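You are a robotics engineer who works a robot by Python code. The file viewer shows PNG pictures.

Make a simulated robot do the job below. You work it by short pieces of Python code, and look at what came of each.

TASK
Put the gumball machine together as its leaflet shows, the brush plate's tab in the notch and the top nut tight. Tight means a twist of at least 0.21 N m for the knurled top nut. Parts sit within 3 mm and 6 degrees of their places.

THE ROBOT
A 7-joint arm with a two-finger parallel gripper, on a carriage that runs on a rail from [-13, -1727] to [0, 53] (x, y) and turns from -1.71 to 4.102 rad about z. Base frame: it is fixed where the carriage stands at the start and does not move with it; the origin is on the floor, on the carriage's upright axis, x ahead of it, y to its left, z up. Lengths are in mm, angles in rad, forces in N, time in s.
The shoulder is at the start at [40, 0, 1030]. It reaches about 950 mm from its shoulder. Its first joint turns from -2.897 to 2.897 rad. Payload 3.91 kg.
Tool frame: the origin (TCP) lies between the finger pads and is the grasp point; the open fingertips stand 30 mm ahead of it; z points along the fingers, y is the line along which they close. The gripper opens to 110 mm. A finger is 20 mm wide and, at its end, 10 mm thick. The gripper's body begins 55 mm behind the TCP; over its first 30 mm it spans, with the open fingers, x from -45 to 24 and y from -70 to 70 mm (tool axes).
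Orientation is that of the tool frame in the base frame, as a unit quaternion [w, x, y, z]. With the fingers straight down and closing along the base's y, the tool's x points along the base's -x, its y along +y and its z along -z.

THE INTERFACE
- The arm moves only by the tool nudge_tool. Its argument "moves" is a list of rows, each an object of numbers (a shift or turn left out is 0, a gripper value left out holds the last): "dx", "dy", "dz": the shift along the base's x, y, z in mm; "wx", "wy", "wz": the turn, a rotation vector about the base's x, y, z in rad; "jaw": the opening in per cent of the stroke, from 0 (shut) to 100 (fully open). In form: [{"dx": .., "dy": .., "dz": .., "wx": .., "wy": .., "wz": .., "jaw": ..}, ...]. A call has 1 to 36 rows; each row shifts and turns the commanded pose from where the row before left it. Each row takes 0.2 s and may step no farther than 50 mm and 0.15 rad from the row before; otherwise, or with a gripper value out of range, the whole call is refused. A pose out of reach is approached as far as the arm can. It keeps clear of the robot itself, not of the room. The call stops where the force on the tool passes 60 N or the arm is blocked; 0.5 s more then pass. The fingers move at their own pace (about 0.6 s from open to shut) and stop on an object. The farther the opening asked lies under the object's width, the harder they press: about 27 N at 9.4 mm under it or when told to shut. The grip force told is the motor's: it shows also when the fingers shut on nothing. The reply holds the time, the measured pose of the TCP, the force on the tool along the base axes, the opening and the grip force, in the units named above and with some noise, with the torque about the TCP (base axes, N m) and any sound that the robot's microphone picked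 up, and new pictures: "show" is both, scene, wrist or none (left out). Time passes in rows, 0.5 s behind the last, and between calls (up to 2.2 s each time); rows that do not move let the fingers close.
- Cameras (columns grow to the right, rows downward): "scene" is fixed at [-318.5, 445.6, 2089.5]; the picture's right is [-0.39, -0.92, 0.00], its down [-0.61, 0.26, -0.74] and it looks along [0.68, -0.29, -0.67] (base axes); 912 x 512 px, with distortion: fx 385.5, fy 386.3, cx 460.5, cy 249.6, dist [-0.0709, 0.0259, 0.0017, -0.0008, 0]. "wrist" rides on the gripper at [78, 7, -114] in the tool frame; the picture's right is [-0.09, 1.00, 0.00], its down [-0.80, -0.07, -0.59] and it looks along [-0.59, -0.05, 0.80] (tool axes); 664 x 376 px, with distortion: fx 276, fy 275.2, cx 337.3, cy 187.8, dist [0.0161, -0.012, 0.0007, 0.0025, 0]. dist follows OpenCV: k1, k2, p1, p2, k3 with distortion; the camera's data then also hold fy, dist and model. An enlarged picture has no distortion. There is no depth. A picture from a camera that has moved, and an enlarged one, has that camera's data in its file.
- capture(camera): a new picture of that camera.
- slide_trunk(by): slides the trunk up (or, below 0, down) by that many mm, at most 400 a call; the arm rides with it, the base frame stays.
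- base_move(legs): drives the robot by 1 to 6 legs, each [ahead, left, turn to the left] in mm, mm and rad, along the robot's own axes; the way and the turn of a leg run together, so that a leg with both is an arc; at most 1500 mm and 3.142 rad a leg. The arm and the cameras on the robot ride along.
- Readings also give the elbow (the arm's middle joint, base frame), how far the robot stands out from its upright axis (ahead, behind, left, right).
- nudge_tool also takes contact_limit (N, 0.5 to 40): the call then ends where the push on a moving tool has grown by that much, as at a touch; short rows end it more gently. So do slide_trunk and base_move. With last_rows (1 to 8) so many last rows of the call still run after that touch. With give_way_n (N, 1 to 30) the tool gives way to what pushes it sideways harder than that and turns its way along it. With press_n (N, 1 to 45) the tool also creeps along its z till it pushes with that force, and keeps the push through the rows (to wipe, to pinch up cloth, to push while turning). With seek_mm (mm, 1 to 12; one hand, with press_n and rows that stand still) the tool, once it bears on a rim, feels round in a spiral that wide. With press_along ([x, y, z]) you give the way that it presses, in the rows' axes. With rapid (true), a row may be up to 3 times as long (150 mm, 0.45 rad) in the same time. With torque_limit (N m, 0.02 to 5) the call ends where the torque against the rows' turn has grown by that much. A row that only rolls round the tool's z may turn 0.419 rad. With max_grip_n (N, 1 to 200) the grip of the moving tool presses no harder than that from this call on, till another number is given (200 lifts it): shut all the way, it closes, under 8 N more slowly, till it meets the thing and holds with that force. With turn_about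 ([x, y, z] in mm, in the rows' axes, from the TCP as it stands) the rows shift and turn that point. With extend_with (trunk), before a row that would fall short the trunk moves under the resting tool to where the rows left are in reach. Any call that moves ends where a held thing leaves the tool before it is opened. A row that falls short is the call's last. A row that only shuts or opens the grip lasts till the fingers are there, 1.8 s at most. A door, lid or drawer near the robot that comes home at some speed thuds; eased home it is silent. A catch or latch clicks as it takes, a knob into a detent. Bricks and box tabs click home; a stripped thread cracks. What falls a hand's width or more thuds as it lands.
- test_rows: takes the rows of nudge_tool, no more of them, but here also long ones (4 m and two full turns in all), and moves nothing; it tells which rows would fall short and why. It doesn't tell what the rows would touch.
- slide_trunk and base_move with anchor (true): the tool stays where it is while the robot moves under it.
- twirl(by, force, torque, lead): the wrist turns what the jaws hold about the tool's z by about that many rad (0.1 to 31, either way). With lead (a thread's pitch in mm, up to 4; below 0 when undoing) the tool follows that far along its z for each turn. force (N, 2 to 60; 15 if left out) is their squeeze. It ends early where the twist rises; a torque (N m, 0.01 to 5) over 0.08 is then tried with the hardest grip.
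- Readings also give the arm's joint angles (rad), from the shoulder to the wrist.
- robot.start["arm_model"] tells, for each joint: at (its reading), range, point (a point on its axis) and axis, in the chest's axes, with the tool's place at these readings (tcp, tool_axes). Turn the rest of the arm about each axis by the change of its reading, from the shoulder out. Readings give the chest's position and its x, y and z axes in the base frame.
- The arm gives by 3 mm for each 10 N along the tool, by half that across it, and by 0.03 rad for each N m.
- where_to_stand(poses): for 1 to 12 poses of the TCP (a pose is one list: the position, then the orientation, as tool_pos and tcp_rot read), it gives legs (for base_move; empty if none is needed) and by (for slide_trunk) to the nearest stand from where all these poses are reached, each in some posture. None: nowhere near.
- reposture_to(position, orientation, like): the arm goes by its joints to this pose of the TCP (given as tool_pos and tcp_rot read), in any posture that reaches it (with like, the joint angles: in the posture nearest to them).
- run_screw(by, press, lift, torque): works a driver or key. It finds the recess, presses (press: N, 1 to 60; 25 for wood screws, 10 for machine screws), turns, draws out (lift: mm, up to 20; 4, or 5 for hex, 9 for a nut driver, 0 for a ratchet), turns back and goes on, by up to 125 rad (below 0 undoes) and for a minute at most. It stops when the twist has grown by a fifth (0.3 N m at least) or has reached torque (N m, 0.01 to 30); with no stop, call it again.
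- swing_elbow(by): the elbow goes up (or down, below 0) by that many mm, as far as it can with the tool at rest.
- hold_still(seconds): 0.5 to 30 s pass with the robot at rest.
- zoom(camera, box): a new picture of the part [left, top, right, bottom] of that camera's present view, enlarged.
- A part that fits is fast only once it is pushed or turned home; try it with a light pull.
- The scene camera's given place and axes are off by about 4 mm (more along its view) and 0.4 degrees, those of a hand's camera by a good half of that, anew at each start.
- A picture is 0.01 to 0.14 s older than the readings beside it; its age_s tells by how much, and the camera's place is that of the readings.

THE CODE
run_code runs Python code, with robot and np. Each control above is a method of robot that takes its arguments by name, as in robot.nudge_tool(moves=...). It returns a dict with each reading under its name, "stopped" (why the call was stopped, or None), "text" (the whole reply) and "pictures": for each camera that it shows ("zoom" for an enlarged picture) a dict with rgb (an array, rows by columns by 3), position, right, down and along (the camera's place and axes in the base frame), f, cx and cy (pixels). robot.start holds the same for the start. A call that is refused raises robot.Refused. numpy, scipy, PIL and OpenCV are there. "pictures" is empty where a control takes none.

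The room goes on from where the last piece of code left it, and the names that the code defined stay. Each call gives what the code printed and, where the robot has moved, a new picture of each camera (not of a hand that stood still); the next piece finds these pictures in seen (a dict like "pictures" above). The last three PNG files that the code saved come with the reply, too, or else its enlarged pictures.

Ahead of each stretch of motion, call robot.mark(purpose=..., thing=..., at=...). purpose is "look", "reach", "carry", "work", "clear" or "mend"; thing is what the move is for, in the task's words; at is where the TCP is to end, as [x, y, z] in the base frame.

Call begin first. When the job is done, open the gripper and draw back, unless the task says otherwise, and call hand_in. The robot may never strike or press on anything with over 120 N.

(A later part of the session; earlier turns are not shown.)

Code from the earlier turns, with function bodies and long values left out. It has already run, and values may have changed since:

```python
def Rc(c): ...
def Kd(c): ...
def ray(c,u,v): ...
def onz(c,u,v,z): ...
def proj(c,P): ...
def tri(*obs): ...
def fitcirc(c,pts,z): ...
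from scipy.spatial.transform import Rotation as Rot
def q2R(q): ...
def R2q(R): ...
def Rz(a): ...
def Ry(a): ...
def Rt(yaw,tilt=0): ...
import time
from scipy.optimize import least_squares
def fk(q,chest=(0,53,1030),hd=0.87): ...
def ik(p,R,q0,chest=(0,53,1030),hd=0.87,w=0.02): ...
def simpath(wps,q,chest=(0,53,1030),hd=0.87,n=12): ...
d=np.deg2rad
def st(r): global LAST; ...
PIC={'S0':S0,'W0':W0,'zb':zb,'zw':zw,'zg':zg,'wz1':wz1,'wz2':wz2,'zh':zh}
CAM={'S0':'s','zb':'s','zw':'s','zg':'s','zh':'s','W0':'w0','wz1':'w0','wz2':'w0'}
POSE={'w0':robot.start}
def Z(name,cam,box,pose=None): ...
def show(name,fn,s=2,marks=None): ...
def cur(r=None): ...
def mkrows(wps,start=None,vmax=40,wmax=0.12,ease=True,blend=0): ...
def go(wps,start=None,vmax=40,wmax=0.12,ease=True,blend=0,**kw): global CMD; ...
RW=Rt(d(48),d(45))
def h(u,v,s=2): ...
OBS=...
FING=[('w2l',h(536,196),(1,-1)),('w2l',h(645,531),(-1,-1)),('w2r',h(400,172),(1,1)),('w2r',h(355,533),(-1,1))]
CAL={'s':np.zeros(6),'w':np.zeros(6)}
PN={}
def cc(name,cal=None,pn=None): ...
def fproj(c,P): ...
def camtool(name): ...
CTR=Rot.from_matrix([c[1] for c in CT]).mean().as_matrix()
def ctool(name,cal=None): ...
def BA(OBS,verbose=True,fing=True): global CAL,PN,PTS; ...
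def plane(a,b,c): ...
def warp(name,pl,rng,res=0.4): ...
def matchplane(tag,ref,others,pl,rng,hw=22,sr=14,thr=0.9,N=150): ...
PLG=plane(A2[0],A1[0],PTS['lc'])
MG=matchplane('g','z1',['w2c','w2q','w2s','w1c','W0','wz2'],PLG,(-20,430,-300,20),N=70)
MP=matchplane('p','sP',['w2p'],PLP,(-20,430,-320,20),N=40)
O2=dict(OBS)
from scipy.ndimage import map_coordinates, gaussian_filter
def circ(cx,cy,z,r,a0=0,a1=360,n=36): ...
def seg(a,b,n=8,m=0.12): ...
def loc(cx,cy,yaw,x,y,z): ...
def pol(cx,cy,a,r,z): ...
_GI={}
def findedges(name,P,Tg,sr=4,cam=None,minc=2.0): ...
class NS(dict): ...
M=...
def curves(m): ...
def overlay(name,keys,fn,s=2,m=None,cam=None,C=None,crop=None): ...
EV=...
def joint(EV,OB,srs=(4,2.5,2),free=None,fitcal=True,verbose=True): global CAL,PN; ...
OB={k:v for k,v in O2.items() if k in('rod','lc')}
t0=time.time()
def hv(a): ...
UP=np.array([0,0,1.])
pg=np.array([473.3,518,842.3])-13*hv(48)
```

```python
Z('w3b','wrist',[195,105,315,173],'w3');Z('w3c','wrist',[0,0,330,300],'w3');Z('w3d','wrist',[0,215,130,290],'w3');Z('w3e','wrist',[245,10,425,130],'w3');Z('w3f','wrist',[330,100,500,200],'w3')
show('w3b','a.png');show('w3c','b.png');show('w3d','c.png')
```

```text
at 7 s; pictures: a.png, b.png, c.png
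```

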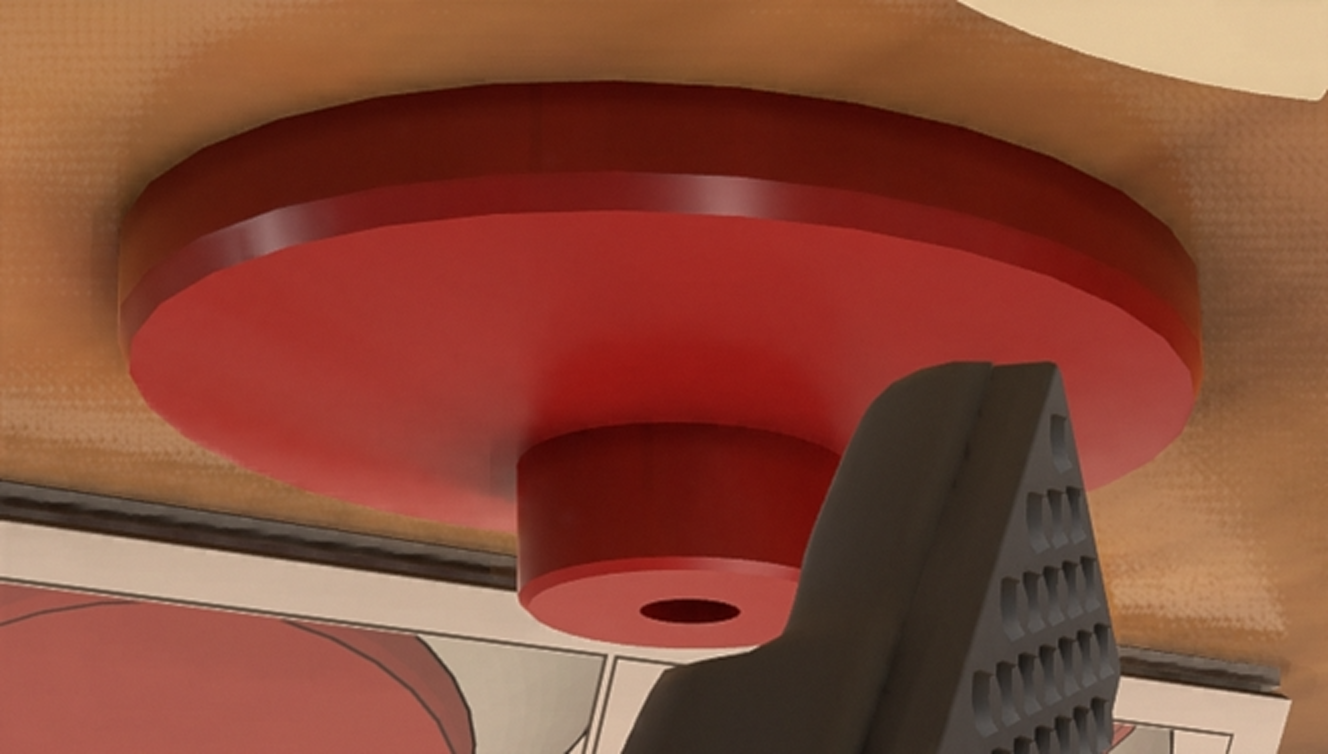

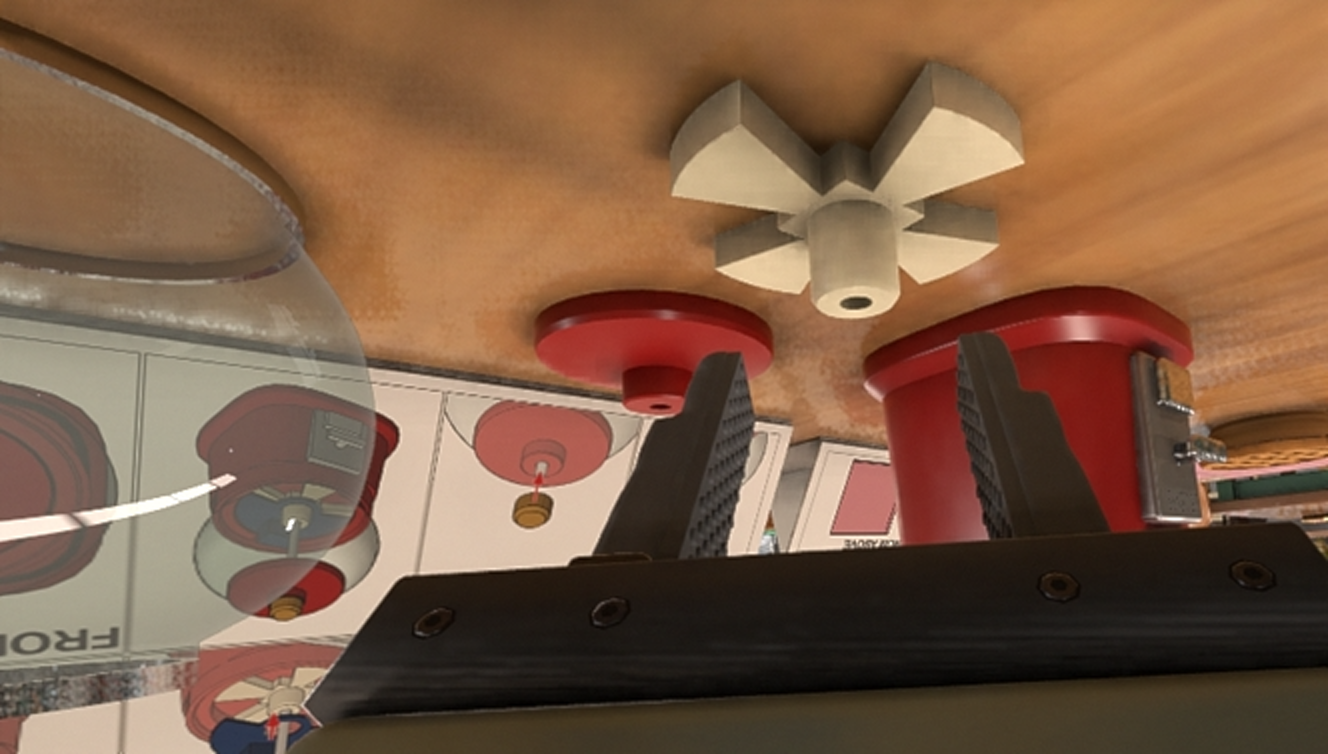

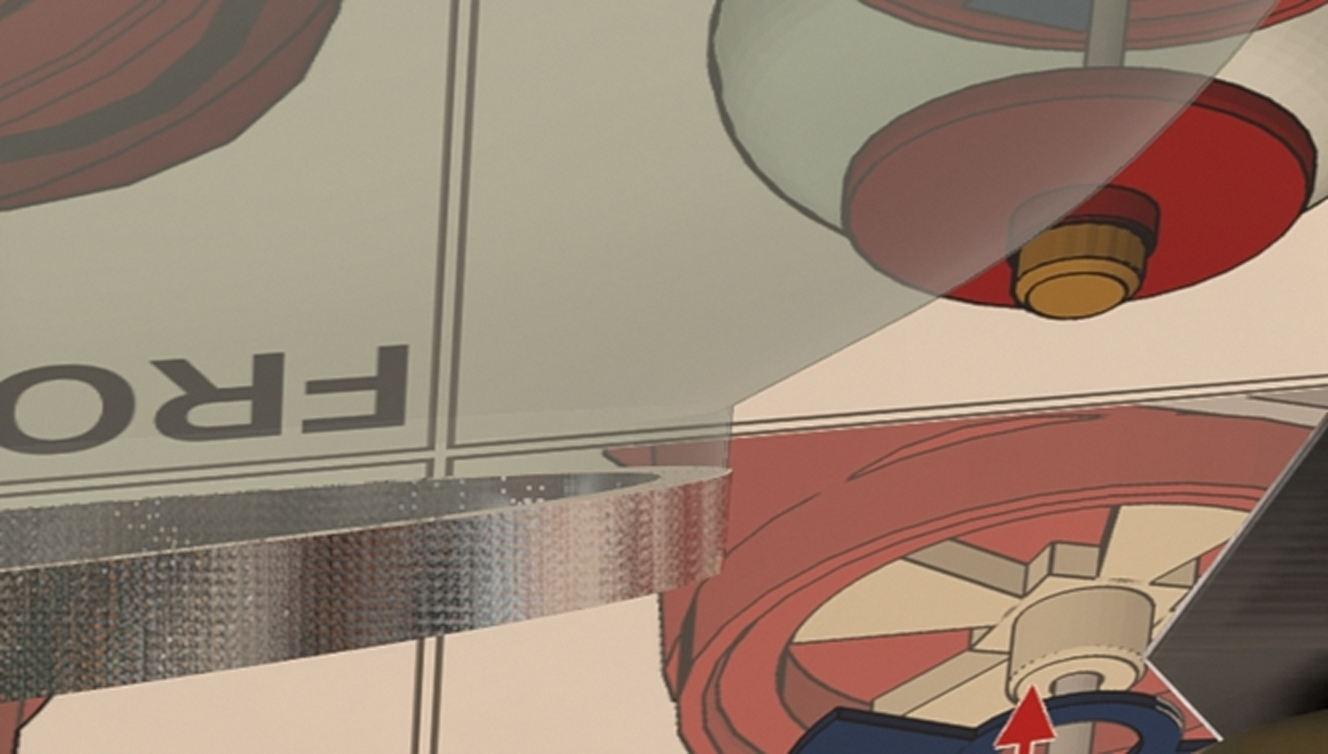

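```python
MG3=matchplane('g','z1',['w2c','w2s','W0','w3c','W3'],PLG,(-20,430,-300,20),N=70)
OB={k:v for k,v in O2.items() if k in('rod','lc')}
OB.update([(k,v) for k,v in MG3.items() if len(v)>3 or any(o[0] in('w3c','W0') for o in v)]);OB.update(list(MP.items())[::3]);print(len(OB))
OB['whole']=OBS['whole']+[('w3a',h(646.5,601.5))];OB['lhole']=OBS['lhole']+[('w3b',h(690,610))]
for k,p in dict(v1=(132,301),v2=(326,104),v3=(866,53),v4=(1114,209),v5=(1044,437),v6=(826,547),v7=(489,575),v8=(253,505)).items():
    OB[k]=O2[k]+[('w3a',h(*p),1.5)]
BA(OB)
```

```text
w2c 34
w2s 32
W0 11
w3c 4
W3 6
27
rms 0.3791145381575022 CAL {'s': array([-0. ,  0.9, -2.4,  1.5, -2.2,  7.2]), 'w': array([-0. , -0.4, -2.8,  1.6, -3. ,  2.9])} sd [3.1 2.6 2.  1.5 2.1 1.6 0.3 0.5 0.6 1.5 1.2 0.9] finger [ 9.8 29.  55.6] PN {'w0': array([-0. ,  0.1,  0.1,  0.7,  0.2,  0.1]), 'w1': array([ 0.1, -0.1,  0. , -0.3, -0.4, -0.1]), 'w2': array([ 0.1, -0. ,  0. ,  0. , -0.1, -0.5]), 'w3': array([-0.2, -0. , -0.2, -0.1, -0. ,  0.5])}
rod [ 524.8  698.  1082.8] [0.8 0.9 0.6] [[-0.1, 0.0], [-0.1, 0.2]]
lc [701.6 674.9 813. ] [1.6 1.1 1.6] [[0.0, -0.0], [0.0, -0.0]]
whole [472.8 518.  836.1] [0.7 0.7 0.7] [[0.7, 0.2], [0.3, -0.3], [-0.0, 0.4], [-0.2, 0.1]]
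lhole [611.9 534.8 832.5] [0.8 0.8 0.7] [[0.2, 0.2], [-0.7, 0.6], [-0.1, -0.1], [0.3, 0.2], [-0.4, 0.2]]
v1 [491.6 472.  812.1] [0.8 0.7 0.8] [[-0.6, -0.9], [-0.9, -0.3], [0.7, 0.3], [0.3, -0.5], [0.1, -0.7]]
v2 [457.6 469.4 812.4] [0.8 0.7 0.8] [[-1.9, 0.8], [-0.9, -0.4], [0.1, -0.8], [0.1, -0.7]]
v3 [426.6 498.5 811.7] [0.7 0.8 0.9] [[-0.8, 0.3], [-0.6, -1.5], [0.5, 1.5], [0.5, -0.3]]
v4 [424.9 532.1 811.6] [0.7 0.8 0.8] [[-0.3, 0.2], [0.1, -0.9], [-0.5, -0.2], [0.7, -0.6]]
v5 [453.3 563.7 811.8] [0.7 0.8 0.8] [[-0.4, 0.3], [-0.5, 0.6], [0.9, 0.4], [-0.4, 0.3]]
v6 [486.7 565.9 812. ] [0.8 0.8 0.8] [[0.0, -0.3], [-0.1, -1.0], [-0.1, 0.9], [0.1, -0.0]]
v7 [518.2 537.3 812.2] [0.9 0.8 0.9] [[0.2, -0.5], [-0.2, -0.1], [-0.1, 0.1]]
v8 [520.  503.7 812. ] [0.9 0.8 0.9] [[-0.1, -0.7], [-0.1, -0.4], [-0.3, 0.2], [0.1, 0.1]]
at 7 s; pictures: none, as the robot has not moved
```

```python
for i in range(6):
    r=robot.capture(camera='wrist');c=r['pictures']['wrist'];print(r.get('t'),r.get('tool_pos'),r.get('tcp_rot'),r.get('wrist_force'),r.get('ft_torque'),c['position'].tolist(),c['along'].tolist())
M.update(wx=472.6,wy=518,wvz=812,whz=836,lx=611.9,ly=534.8,lz=832.5,ldz=811.8,px=417.8,py=366.3,pz=804,pbz=825.5,nx=395.8,ny=293.8,nz=819.5,bx=525.3,by=698.9,bz=925.7,blz=918.5,bsz=910,bfz=901)
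EV={'zw':['w_','p_b','p_t','n_'],'s2g':['w_'],'w1a':['p_b','p_t','n_'],'w1b':['w_','l_hole'],'wz2':['l_hole'],'zg':['l_hole'],'zb':['b_o','b_i','b_l','b_s','l_hole'],'w2a':['b_'],'w3a':['w_'],'w3b':['l_hole']}
t0=time.time();joint(EV,OB,srs=(3,2),free=[k for k in M if k[0] in 'wnb' or k in('lx','ly','lz','lhr','px','py','pa','pz','pbz')]);print(time.time()-t0)
overlay('w3a',['w_'],'a.png');overlay('w1a',['p_','n_'],'b.png');overlay('zw',['p_','n_','w_'],'c.png',1.5)
```

```text
None None None None None [350.6, 389.7, 911.7] [0.6961, 0.7022, -0.1496]
None None None None None [350.6, 389.7, 911.7] [0.6961, 0.7022, -0.1496]
None None None None None [350.6, 389.7, 911.7] [0.6961, 0.7022, -0.1496]
None None None None None [350.6, 389.7, 911.7] [0.6961, 0.7022, -0.1496]
None None None None None [350.6, 389.7, 911.7] [0.6961, 0.7022, -0.1496]
None None None None None [350.6, 389.7, 911.7] [0.6961, 0.7022, -0.1496]
med 0.1919182518897396 CAL {'s': array([ 1.5,  2.8, -2.3,  0.5, -1.7,  7.4]), 'w': array([ 0.2, -0.3, -3.3, -0.3, -2. ,  3.1])} sd [1.6 1.4 1.4 0.9 1.1 0.9 0.2 0.5 0.6 0.7 1.1 0.7] finger [ 9.9 29.7 56. ] PN {'w0': array([ 0.1,  0.1,  0.1,  0.4, -0.3, -0.3]), 'w1': array([-0.1, -0.1,  0. ,  0.1,  0.1,  0.2]), 'w2': array([ 0.4,  0.1, -0.1, -0.3, -0.2, -0.2]), 'w3': array([-0.4, -0.1, -0. , -0.3,  0.2,  0.2])}
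wx=471.9±0.6, wy=517.2±0.5, wa=3.2±0.1, wvz=811.8±0.6, wR=49.9±0.1, wva=20.0±0.0, whz=836.1±0.6, whr=4.6±0.0, wtr=11.1±0.0, px=418.8±0.9, py=365.8±0.4, pa=86.1±0.5, pz=802.8±1.4, pbz=824.5±1.3, nx=396.5±0.8, ny=293.5±0.5, nz=819.5±1.3, nr=10.9±0.1, lx=611.3±0.7, ly=534.1±0.5, lz=832.2±0.6, lhr=4.6±0.0, bx=524.9±0.7, by=698.0±0.6, ba=0.5±1.1, bz=925.4±0.6, bro=66.7±0.1, bri=62.6±0.1, blz=918.2±0.6, blr=51.3±0.1, bsz=909.8±0.6, bsw=8.0±0.1, bfz=900.6±0.6, bnw=10.0±10.0, bnz=912.0±10.0
{'rod': array([ 524.1,  697.2, 1082.2]), 'lc': array([701.5, 674.3, 811.9]), 'whole': array([471.8, 517.2, 836.1]), 'lhole': array([611.3, 534.1, 832.1]), 'v1': array([490.9, 471.3, 812.1]), 'v2': array([456.7, 468.7, 812.5]), 'v3': array([425.7, 497.6, 812. ]), 'v4': array([424. , 531.2, 811.7]), 'v5': array([452.4, 562.8, 811.8]), 'v6': array([485.9, 565. , 811.9]), 'v7': array([517.3, 536.4, 812.1]), 'v8': array([519.1, 502.9, 812. ])}
31.065232753753662
at 7 s; pictures: a.png, b.png, c.png
```

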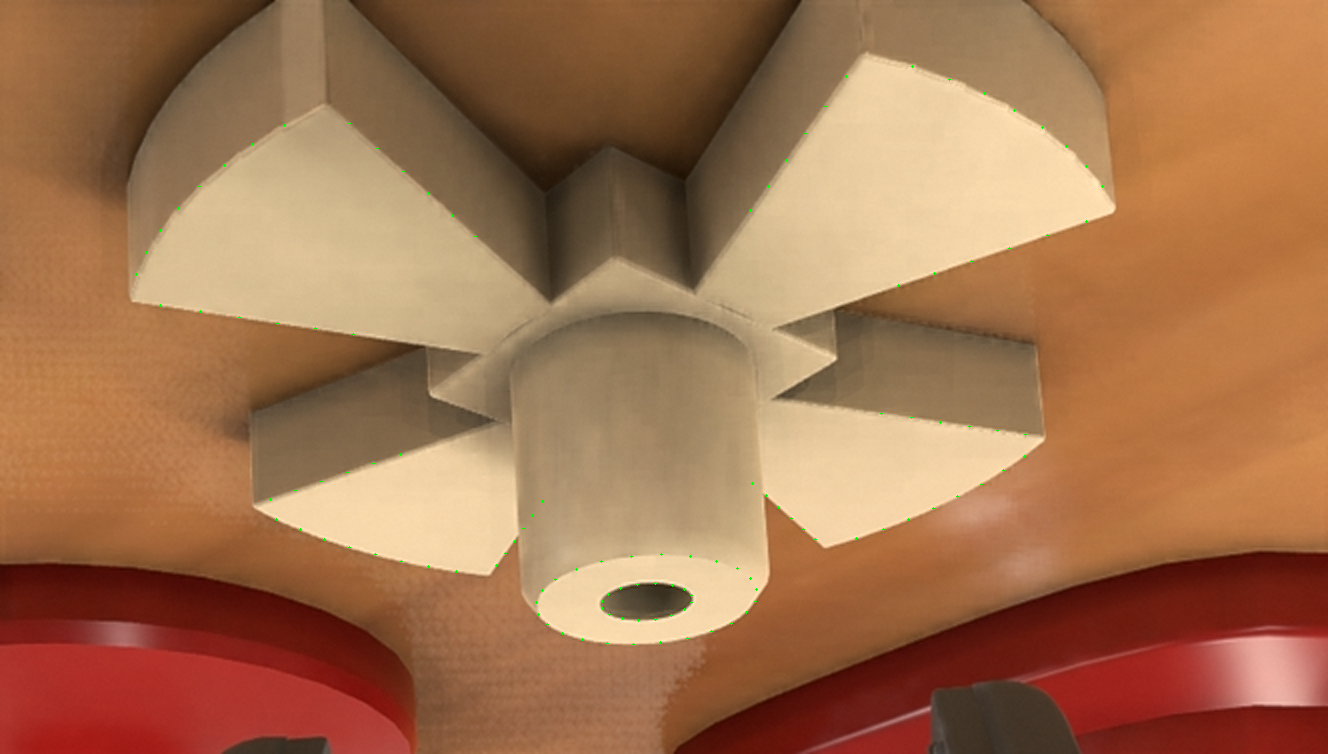

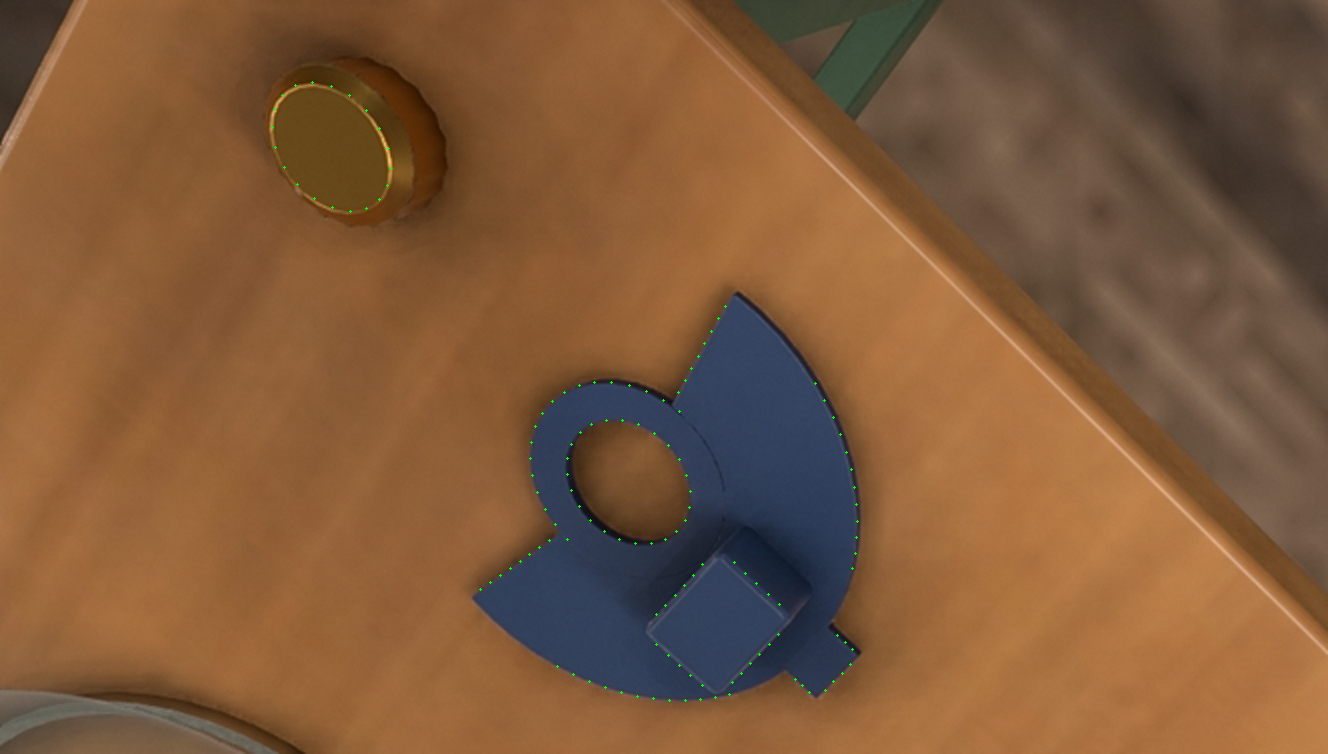

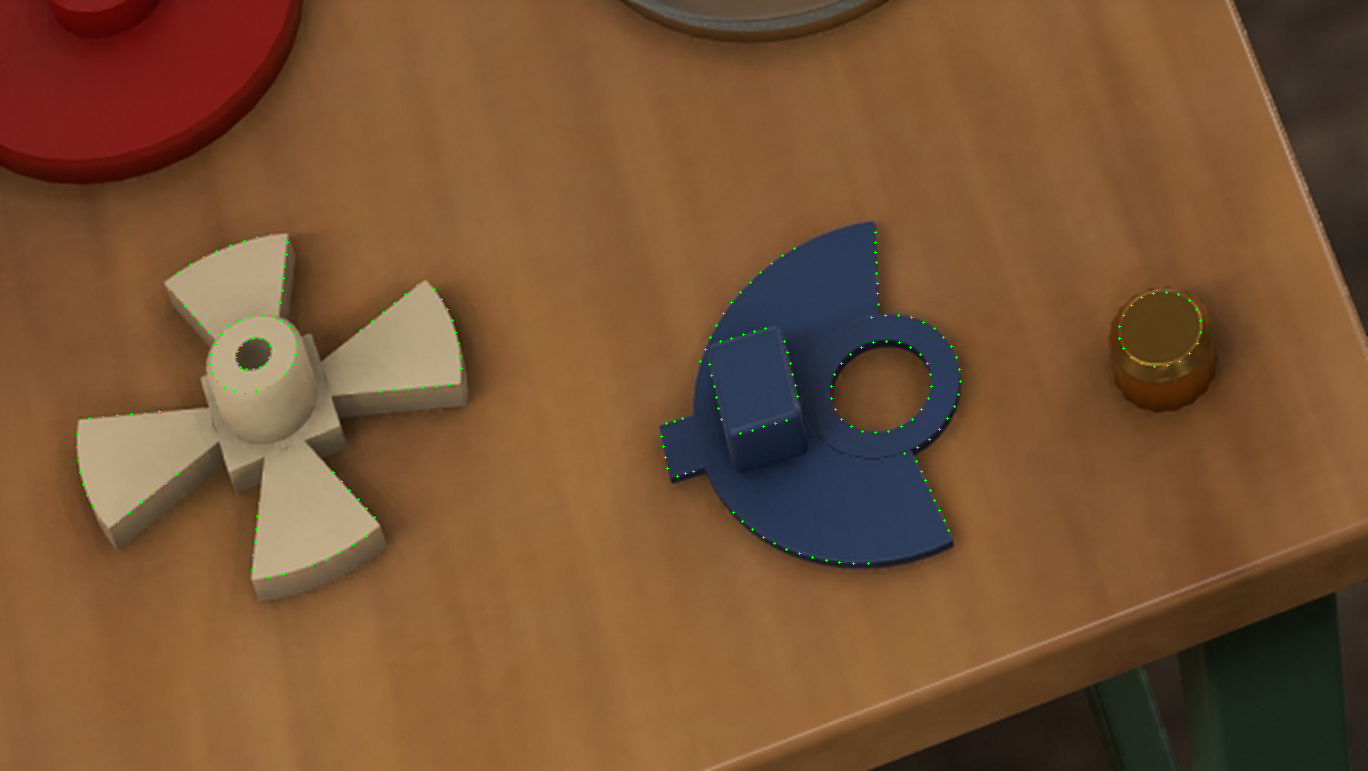

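```python
CTp=np.array([77.5,7.0,-114.5]);CTS=[]
def meas():
    c=robot.capture(camera='wrist')['pictures']['wrist'];R=Rc(c);U,_,V=np.linalg.svd(R);R=CTR.T@(U@V);R=R.T
    return np.array(c['position'])-R@CTp,R
def go(wps,start=None,vmax=40,wmax=0.12,ease=True,blend=0,extra=[],**kw):
    global CMD
    rows=mkrows(wps,start or meas(),vmax,wmax,ease,blend)+extra;print(len(rows),'rows')
    r=st(robot.nudge_tool(moves=rows,**kw));CMD=(np.array(wps[-1][0],float),wps[-1][1])
    p,R=meas();print('   meas',p,'off',np.round(p-CMD[0],1),'rot',np.round(Rot.from_matrix(R@CMD[1].T).as_rotvec()*1000,1),'mrad; reading-meas',np.array(r['tool_pos'])-p)
    CTS.append((np.array(r['tool_pos'])-p,R))
    extra_txt=[l for l in r['text'].split('\n') if not l.startswith(('t:','tool_pos','tcp_rot','wrist_force','ft_torque','grip_width','gripper_force','joint angles','elbow','trunk travel','robot x','stands out','chest'))]
    if extra_txt: print('   TEXT',extra_txt)
    return r
print(meas(),CMD[0])
pg=np.array([471.9,517.2,843.5])-13*hv(48)
robot.mark(purpose='reach',thing='dispensing wheel',at=pg.round().tolist())
r=go([(pg,RW)],vmax=25)
POSE['w4']=LAST;Z('w4a','wrist',[225,100,445,225],'w4');overlay('w4a',['w_'],'a.png')
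p,R=meas();print('hub rel', (np.array([M.wx,M.wy,0])-p)@hv(48),(np.array([M.wx,M.wy,0])-p)@hv(138))
```

```text
(array([446.2, 486.3, 885.6]), array([[-0.5, -0.7,  0.5],
       [-0.5,  0.7,  0.5],
       [-0.7,  0. , -0.7]])) [444.5 486.  884.3]
4 rows
t 8.3 pos [461.4, 507.5, 841.3] q [0.349, -0.376, 0.844, 0.156] F [0.3, -0.3, 0.3] T [0.02, -0.01, -0.04] w 49.4 gf 0.1 stop None
   J [0.084, 0.702, -0.059, 2.0, -0.271, -0.356, 0.216] chest [0.5, 57.5, 1030.0] elbow [220.0, 280.7, 1298.0]
   meas [461.3 508.3 841.1] off [-1.9  0.7 -2.4] rot [0.7 3.1 2.5] mrad; reading-meas [ 0.1 -0.8  0.2]
   TEXT ["joints allow a turn about the tool's z of: [5.236, -5.236]"]
hub rel 13.703954986901755 -1.8618149336128544
at 8 s; pictures: scene, wrist, a.png
```

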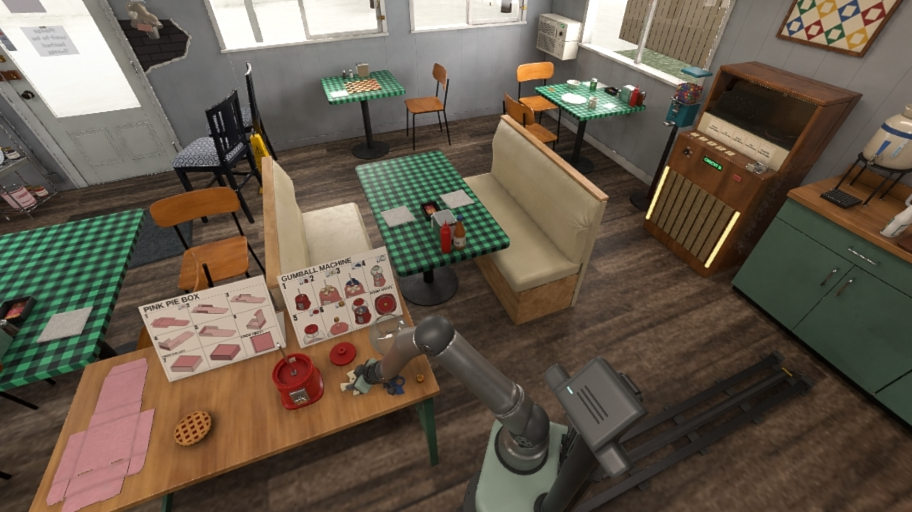

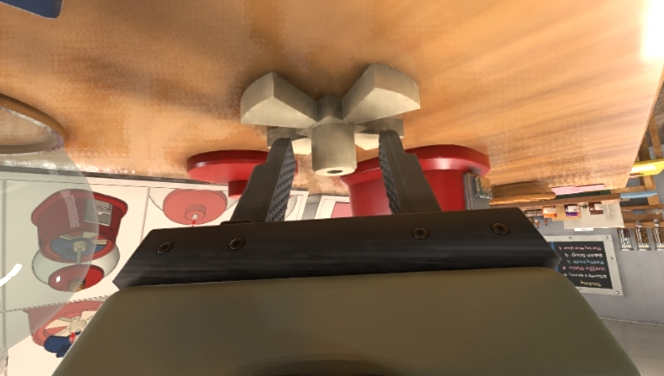

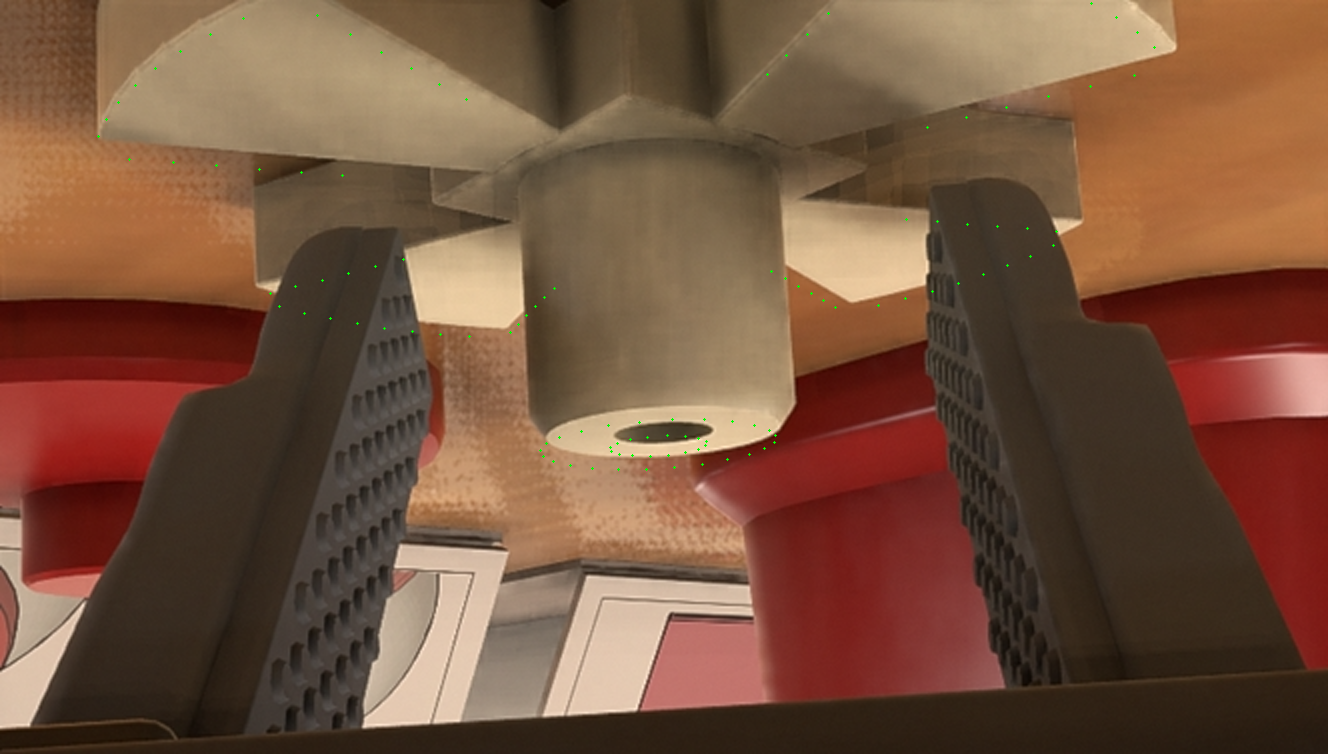

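```python
CMD=(np.array([461.9,507.5,842.3]),RW);HIST=[]
def go(wps,start=None,vmax=40,wmax=0.12,ease=True,blend=0,extra=[],**kw):
    global CMD
    rows=mkrows(wps,start or CMD,vmax,wmax,ease,blend)+extra;print(len(rows),'rows')
    r=st(robot.nudge_tool(moves=rows,**kw));CMD=(np.array(wps[-1][0],float),wps[-1][1]);rep(r);return r
def rep(r):
    p,R=meas();e1=p-CMD[0];e2=np.array(r['tool_pos'])-CMD[0];er=Rot.from_matrix(R@CMD[1].T).as_rotvec()*1000
    print('   cmd',CMD[0],'cam-cmd',e1,'read-cmd',e2,'rot',er,'mrad');HIST.append((CMD[0].copy(),e1,e2,er))
    ex=[l for l in r['text'].split('\n') if not l.startswith(('t:','tool_pos','tcp_rot','wrist_force','ft_torque','grip_width','gripper_force','joint angles','elbow','trunk travel','robot x','stands out','chest','joints allow'))]
    if ex: print('   TEXT',ex)
r=go([(CMD[0]-1.2*hv(138)+0.7*hv(48),RW,40)],extra=[{'jaw':0},{}])
POSE['w5']=LAST;Z('w5a','wrist',[225,60,445,185],'w5');overlay('w5a',['w_'],'a.png')
```

```text
3 rows
t 9.1 pos [463.5, 507.7, 842.9] q [0.349, -0.376, 0.844, 0.156] F [0.1, 0.3, 1.1] T [0.02, 0.01, 0.0] w 23.5 gf 27.5 stop None
   J [0.089, 0.7, -0.056, 1.998, -0.276, -0.354, 0.218] chest [0.5, 57.5, 1030.0] elbow [220.3, 280.5, 1294.4]
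   cmd [463.3 507.2 842.3] cam-cmd [ 0.2 -0.3  0.2] read-cmd [0.2 0.5 0.6] rot [1.3 1.8 2.9] mrad
   TEXT ['mean force: [-0.18, -0.09, -0.28]']
at 9 s; pictures: scene, wrist, a.png
```

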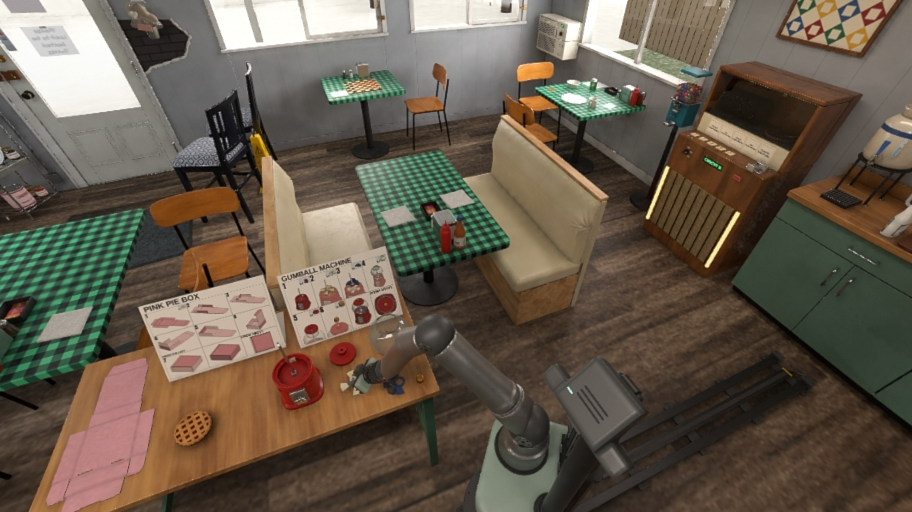

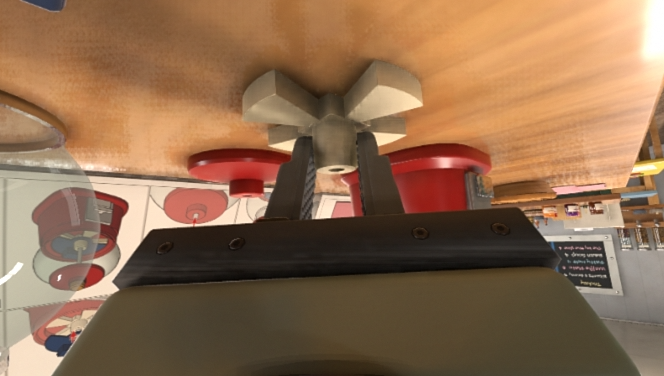

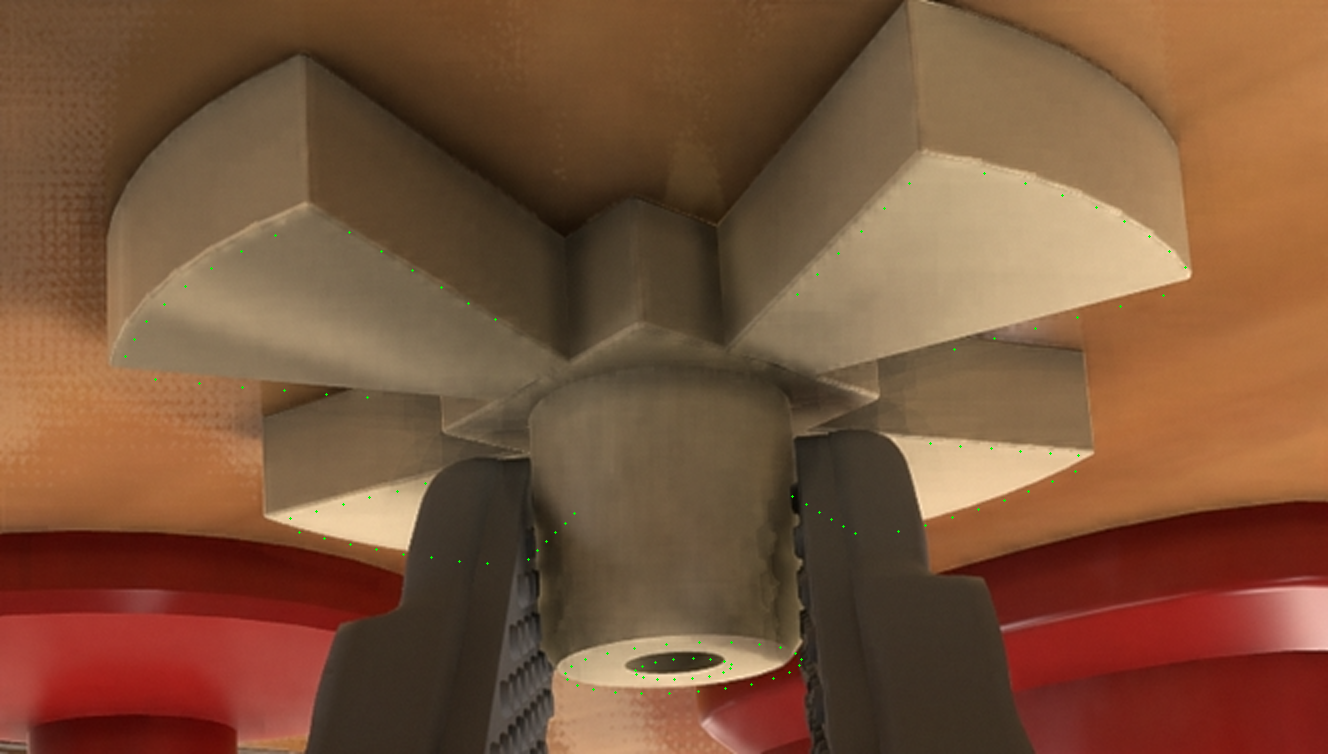

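```python
c=cc('w2a');ctr=np.array([M.bx,M.by])
def oncyl(c,uv,ctr,r,far=True):
    o,w=ray(c,*uv);a=w[:2]@w[:2];b=2*w[:2]@(o[:2]-ctr);cc_=(o[:2]-ctr)@(o[:2]-ctr)-r*r
    t=(-b+(1 if far else -1)*np.sqrt(b*b-4*a*cc_))/(2*a);return o+t*w
for uv in [(314,485),(422,527),(310,413),(419,459),(314,538),(426,578)]:
    P=oncyl(c,h(*uv),ctr,M.blr);print(uv,P,np.rad2deg(np.arctan2(*(P[:2]-ctr)[::-1])))
for uv in [(262,555),(393,603)]:
    P=onz(c,*h(*uv),M.blz);print(uv,P,np.rad2deg(np.arctan2(*(P[:2]-ctr)[::-1])),np.linalg.norm(P[:2]-ctr))
for uv in [(642,287),(724,331),(553,341)]: print('sq',onz(c,*h(*uv),M.bsz)[:2]-ctr)
for uv in [(634,220),(719,262),(550,272)]: print('sqb',onz(c,*h(*uv),M.bfz)[:2]-ctr)
c=cc('s2g')
for uv in [(16,322),(83,301),(96,342),(33,362)]: 
    print('scene notch',onz(c,*h(*uv,1.5),912)[:2]-ctr, oncyl(c,h(*uv,1.5),ctr,M.blr))
a=onz(c,*h(16,689,1.5),890);b=onz(c,*h(183,634,1.5),890);print('coin plate',a,b,np.rad2deg(np.arctan2(*(a-b)[1::-1]))-90)
c=cc('w2b')
for uv in [(609,556),(683,555),(619,668),(691,664),(655,679)]: 
    o,w=ray(c,*h(*uv));n=np.r_[ctr-o[:2],0];t=(n@n)/(n@w);print('rod',o+t*w)
```

```text
(314, 485) [575.1 687.7 911.4] -11.520023001746653
(422, 527) [575.3 707.2 911. ] 10.351083889861979
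(310, 413) [575.1 687.7 901.1] -11.574392536807958
(419, 459) [575.3 707.4 900.9] 10.528059336758037
(314, 538) [575.  687.1 919.1] -12.202108545294367
(426, 578) [575.3 707.4 918.5] 10.538354512803117
(262, 555) [584.2 685.8 918.2] -11.594650168540978 60.63251692322575
(393, 603) [584.  709.  918.2] 10.541167443722406 60.18370592014676
sq [-7.8 -7.4]
sq [-7.6  7.5]
sq [ 7.3 -7.6]
sqb [-7.1 -7.2]
sqb [-7.6  7.4]
sqb [ 7.1 -7.5]
scene notch [59.7 10.7] [575.5 706.1 923.7]
scene notch [59.5 -9.9] [574.6 685.5 924.6]
scene notch [ 42.2 -12.4] [575.2 687.8 901.2]
scene notch [42.3  6.9] [575.3 707.2 901.2]
coin plate [467.6 723.7 890. ] [466.6 674.7 890. ] -1.1733262236070914
rod [ 527.7  695.4 1069.1]
rod [ 522.1  700.5 1069.5]
rod [ 527.6  695.6 1080.7]
rod [ 522.1  700.5 1080.8]
rod [ 524.9  698.  1082.1]
at 9 s; pictures: none, as the robot has not moved
```

```python
ROD=np.array([524.9,698.0,1082.1])
wh_t=RW.T@(np.array([M.wx,M.wy,800.])-CMD[0]);print('wheel bottom centre in tool',wh_t)
wh_t[1]=0
RW2=Rt(d(44.2),d(45))
tgt=ROD+7*UP-RW2@wh_t;print(tgt)
robot.mark(purpose='carry',thing='dispensing wheel',at=(tgt-188*UP).round().tolist())
r=st(robot.slide_trunk(by=100));CMD=(CMD[0]+100*UP,CMD[1]);rep(r)
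r=go([(CMD[0]+[4,10,70],RW),([490,595,1135],Rt(d(46),d(45))),(tgt+6*UP-20*hv(70),RW2),(tgt,RW2)],blend=25)
POSE['w6']=LAST;Z('w6a','wrist',[230,45,440,185],'w6');Z('s6','scene',[250,305,330,365])
show('w6a','a.png');show('s6','b.png',1.5)
```

```text
wheel bottom centre in tool [20.6  0.3 39.2]
[ 515.4  688.8 1131.4]
t 10.9 pos [464.7, 507.8, 942.9] q [0.349, -0.376, 0.844, 0.156] F [0.3, -0.5, -0.8] T [-0.02, -0.02, 0.02] w 23.5 gf 27.0 stop None
   J [0.073, 0.695, -0.077, 1.998, -0.304, -0.351, 0.255] chest [1.3, 56.4, 1127.4] elbow [213.6, 281.3, 1394.9]
   cmd [463.3 507.2 942.3] cam-cmd [0.6 0.3 0.7] read-cmd [1.4 0.6 0.6] rot [1.4 1.1 2.3] mrad
10 rows
t 13.2 pos [514.8, 691.1, 1128.9] q [0.358, -0.349, 0.854, 0.145] F [0.5, 0.3, -0.6] T [0.03, 0.03, 0.0] w 23.5 gf 26.8 stop None
   J [-0.021, 0.749, 0.031, 1.227, -0.312, 0.398, 0.379] chest [1.5, 56.6, 1127.4] elbow [202.1, 312.7, 1381.1]
   cmd [ 515.4  688.8 1131.4] cam-cmd [-0.8  2.  -2.4] read-cmd [-0.6  2.3 -2.5] rot [ 1.1 -2.7  1.6] mrad
at 13 s; pictures: scene, wrist, a.png, b.png
```

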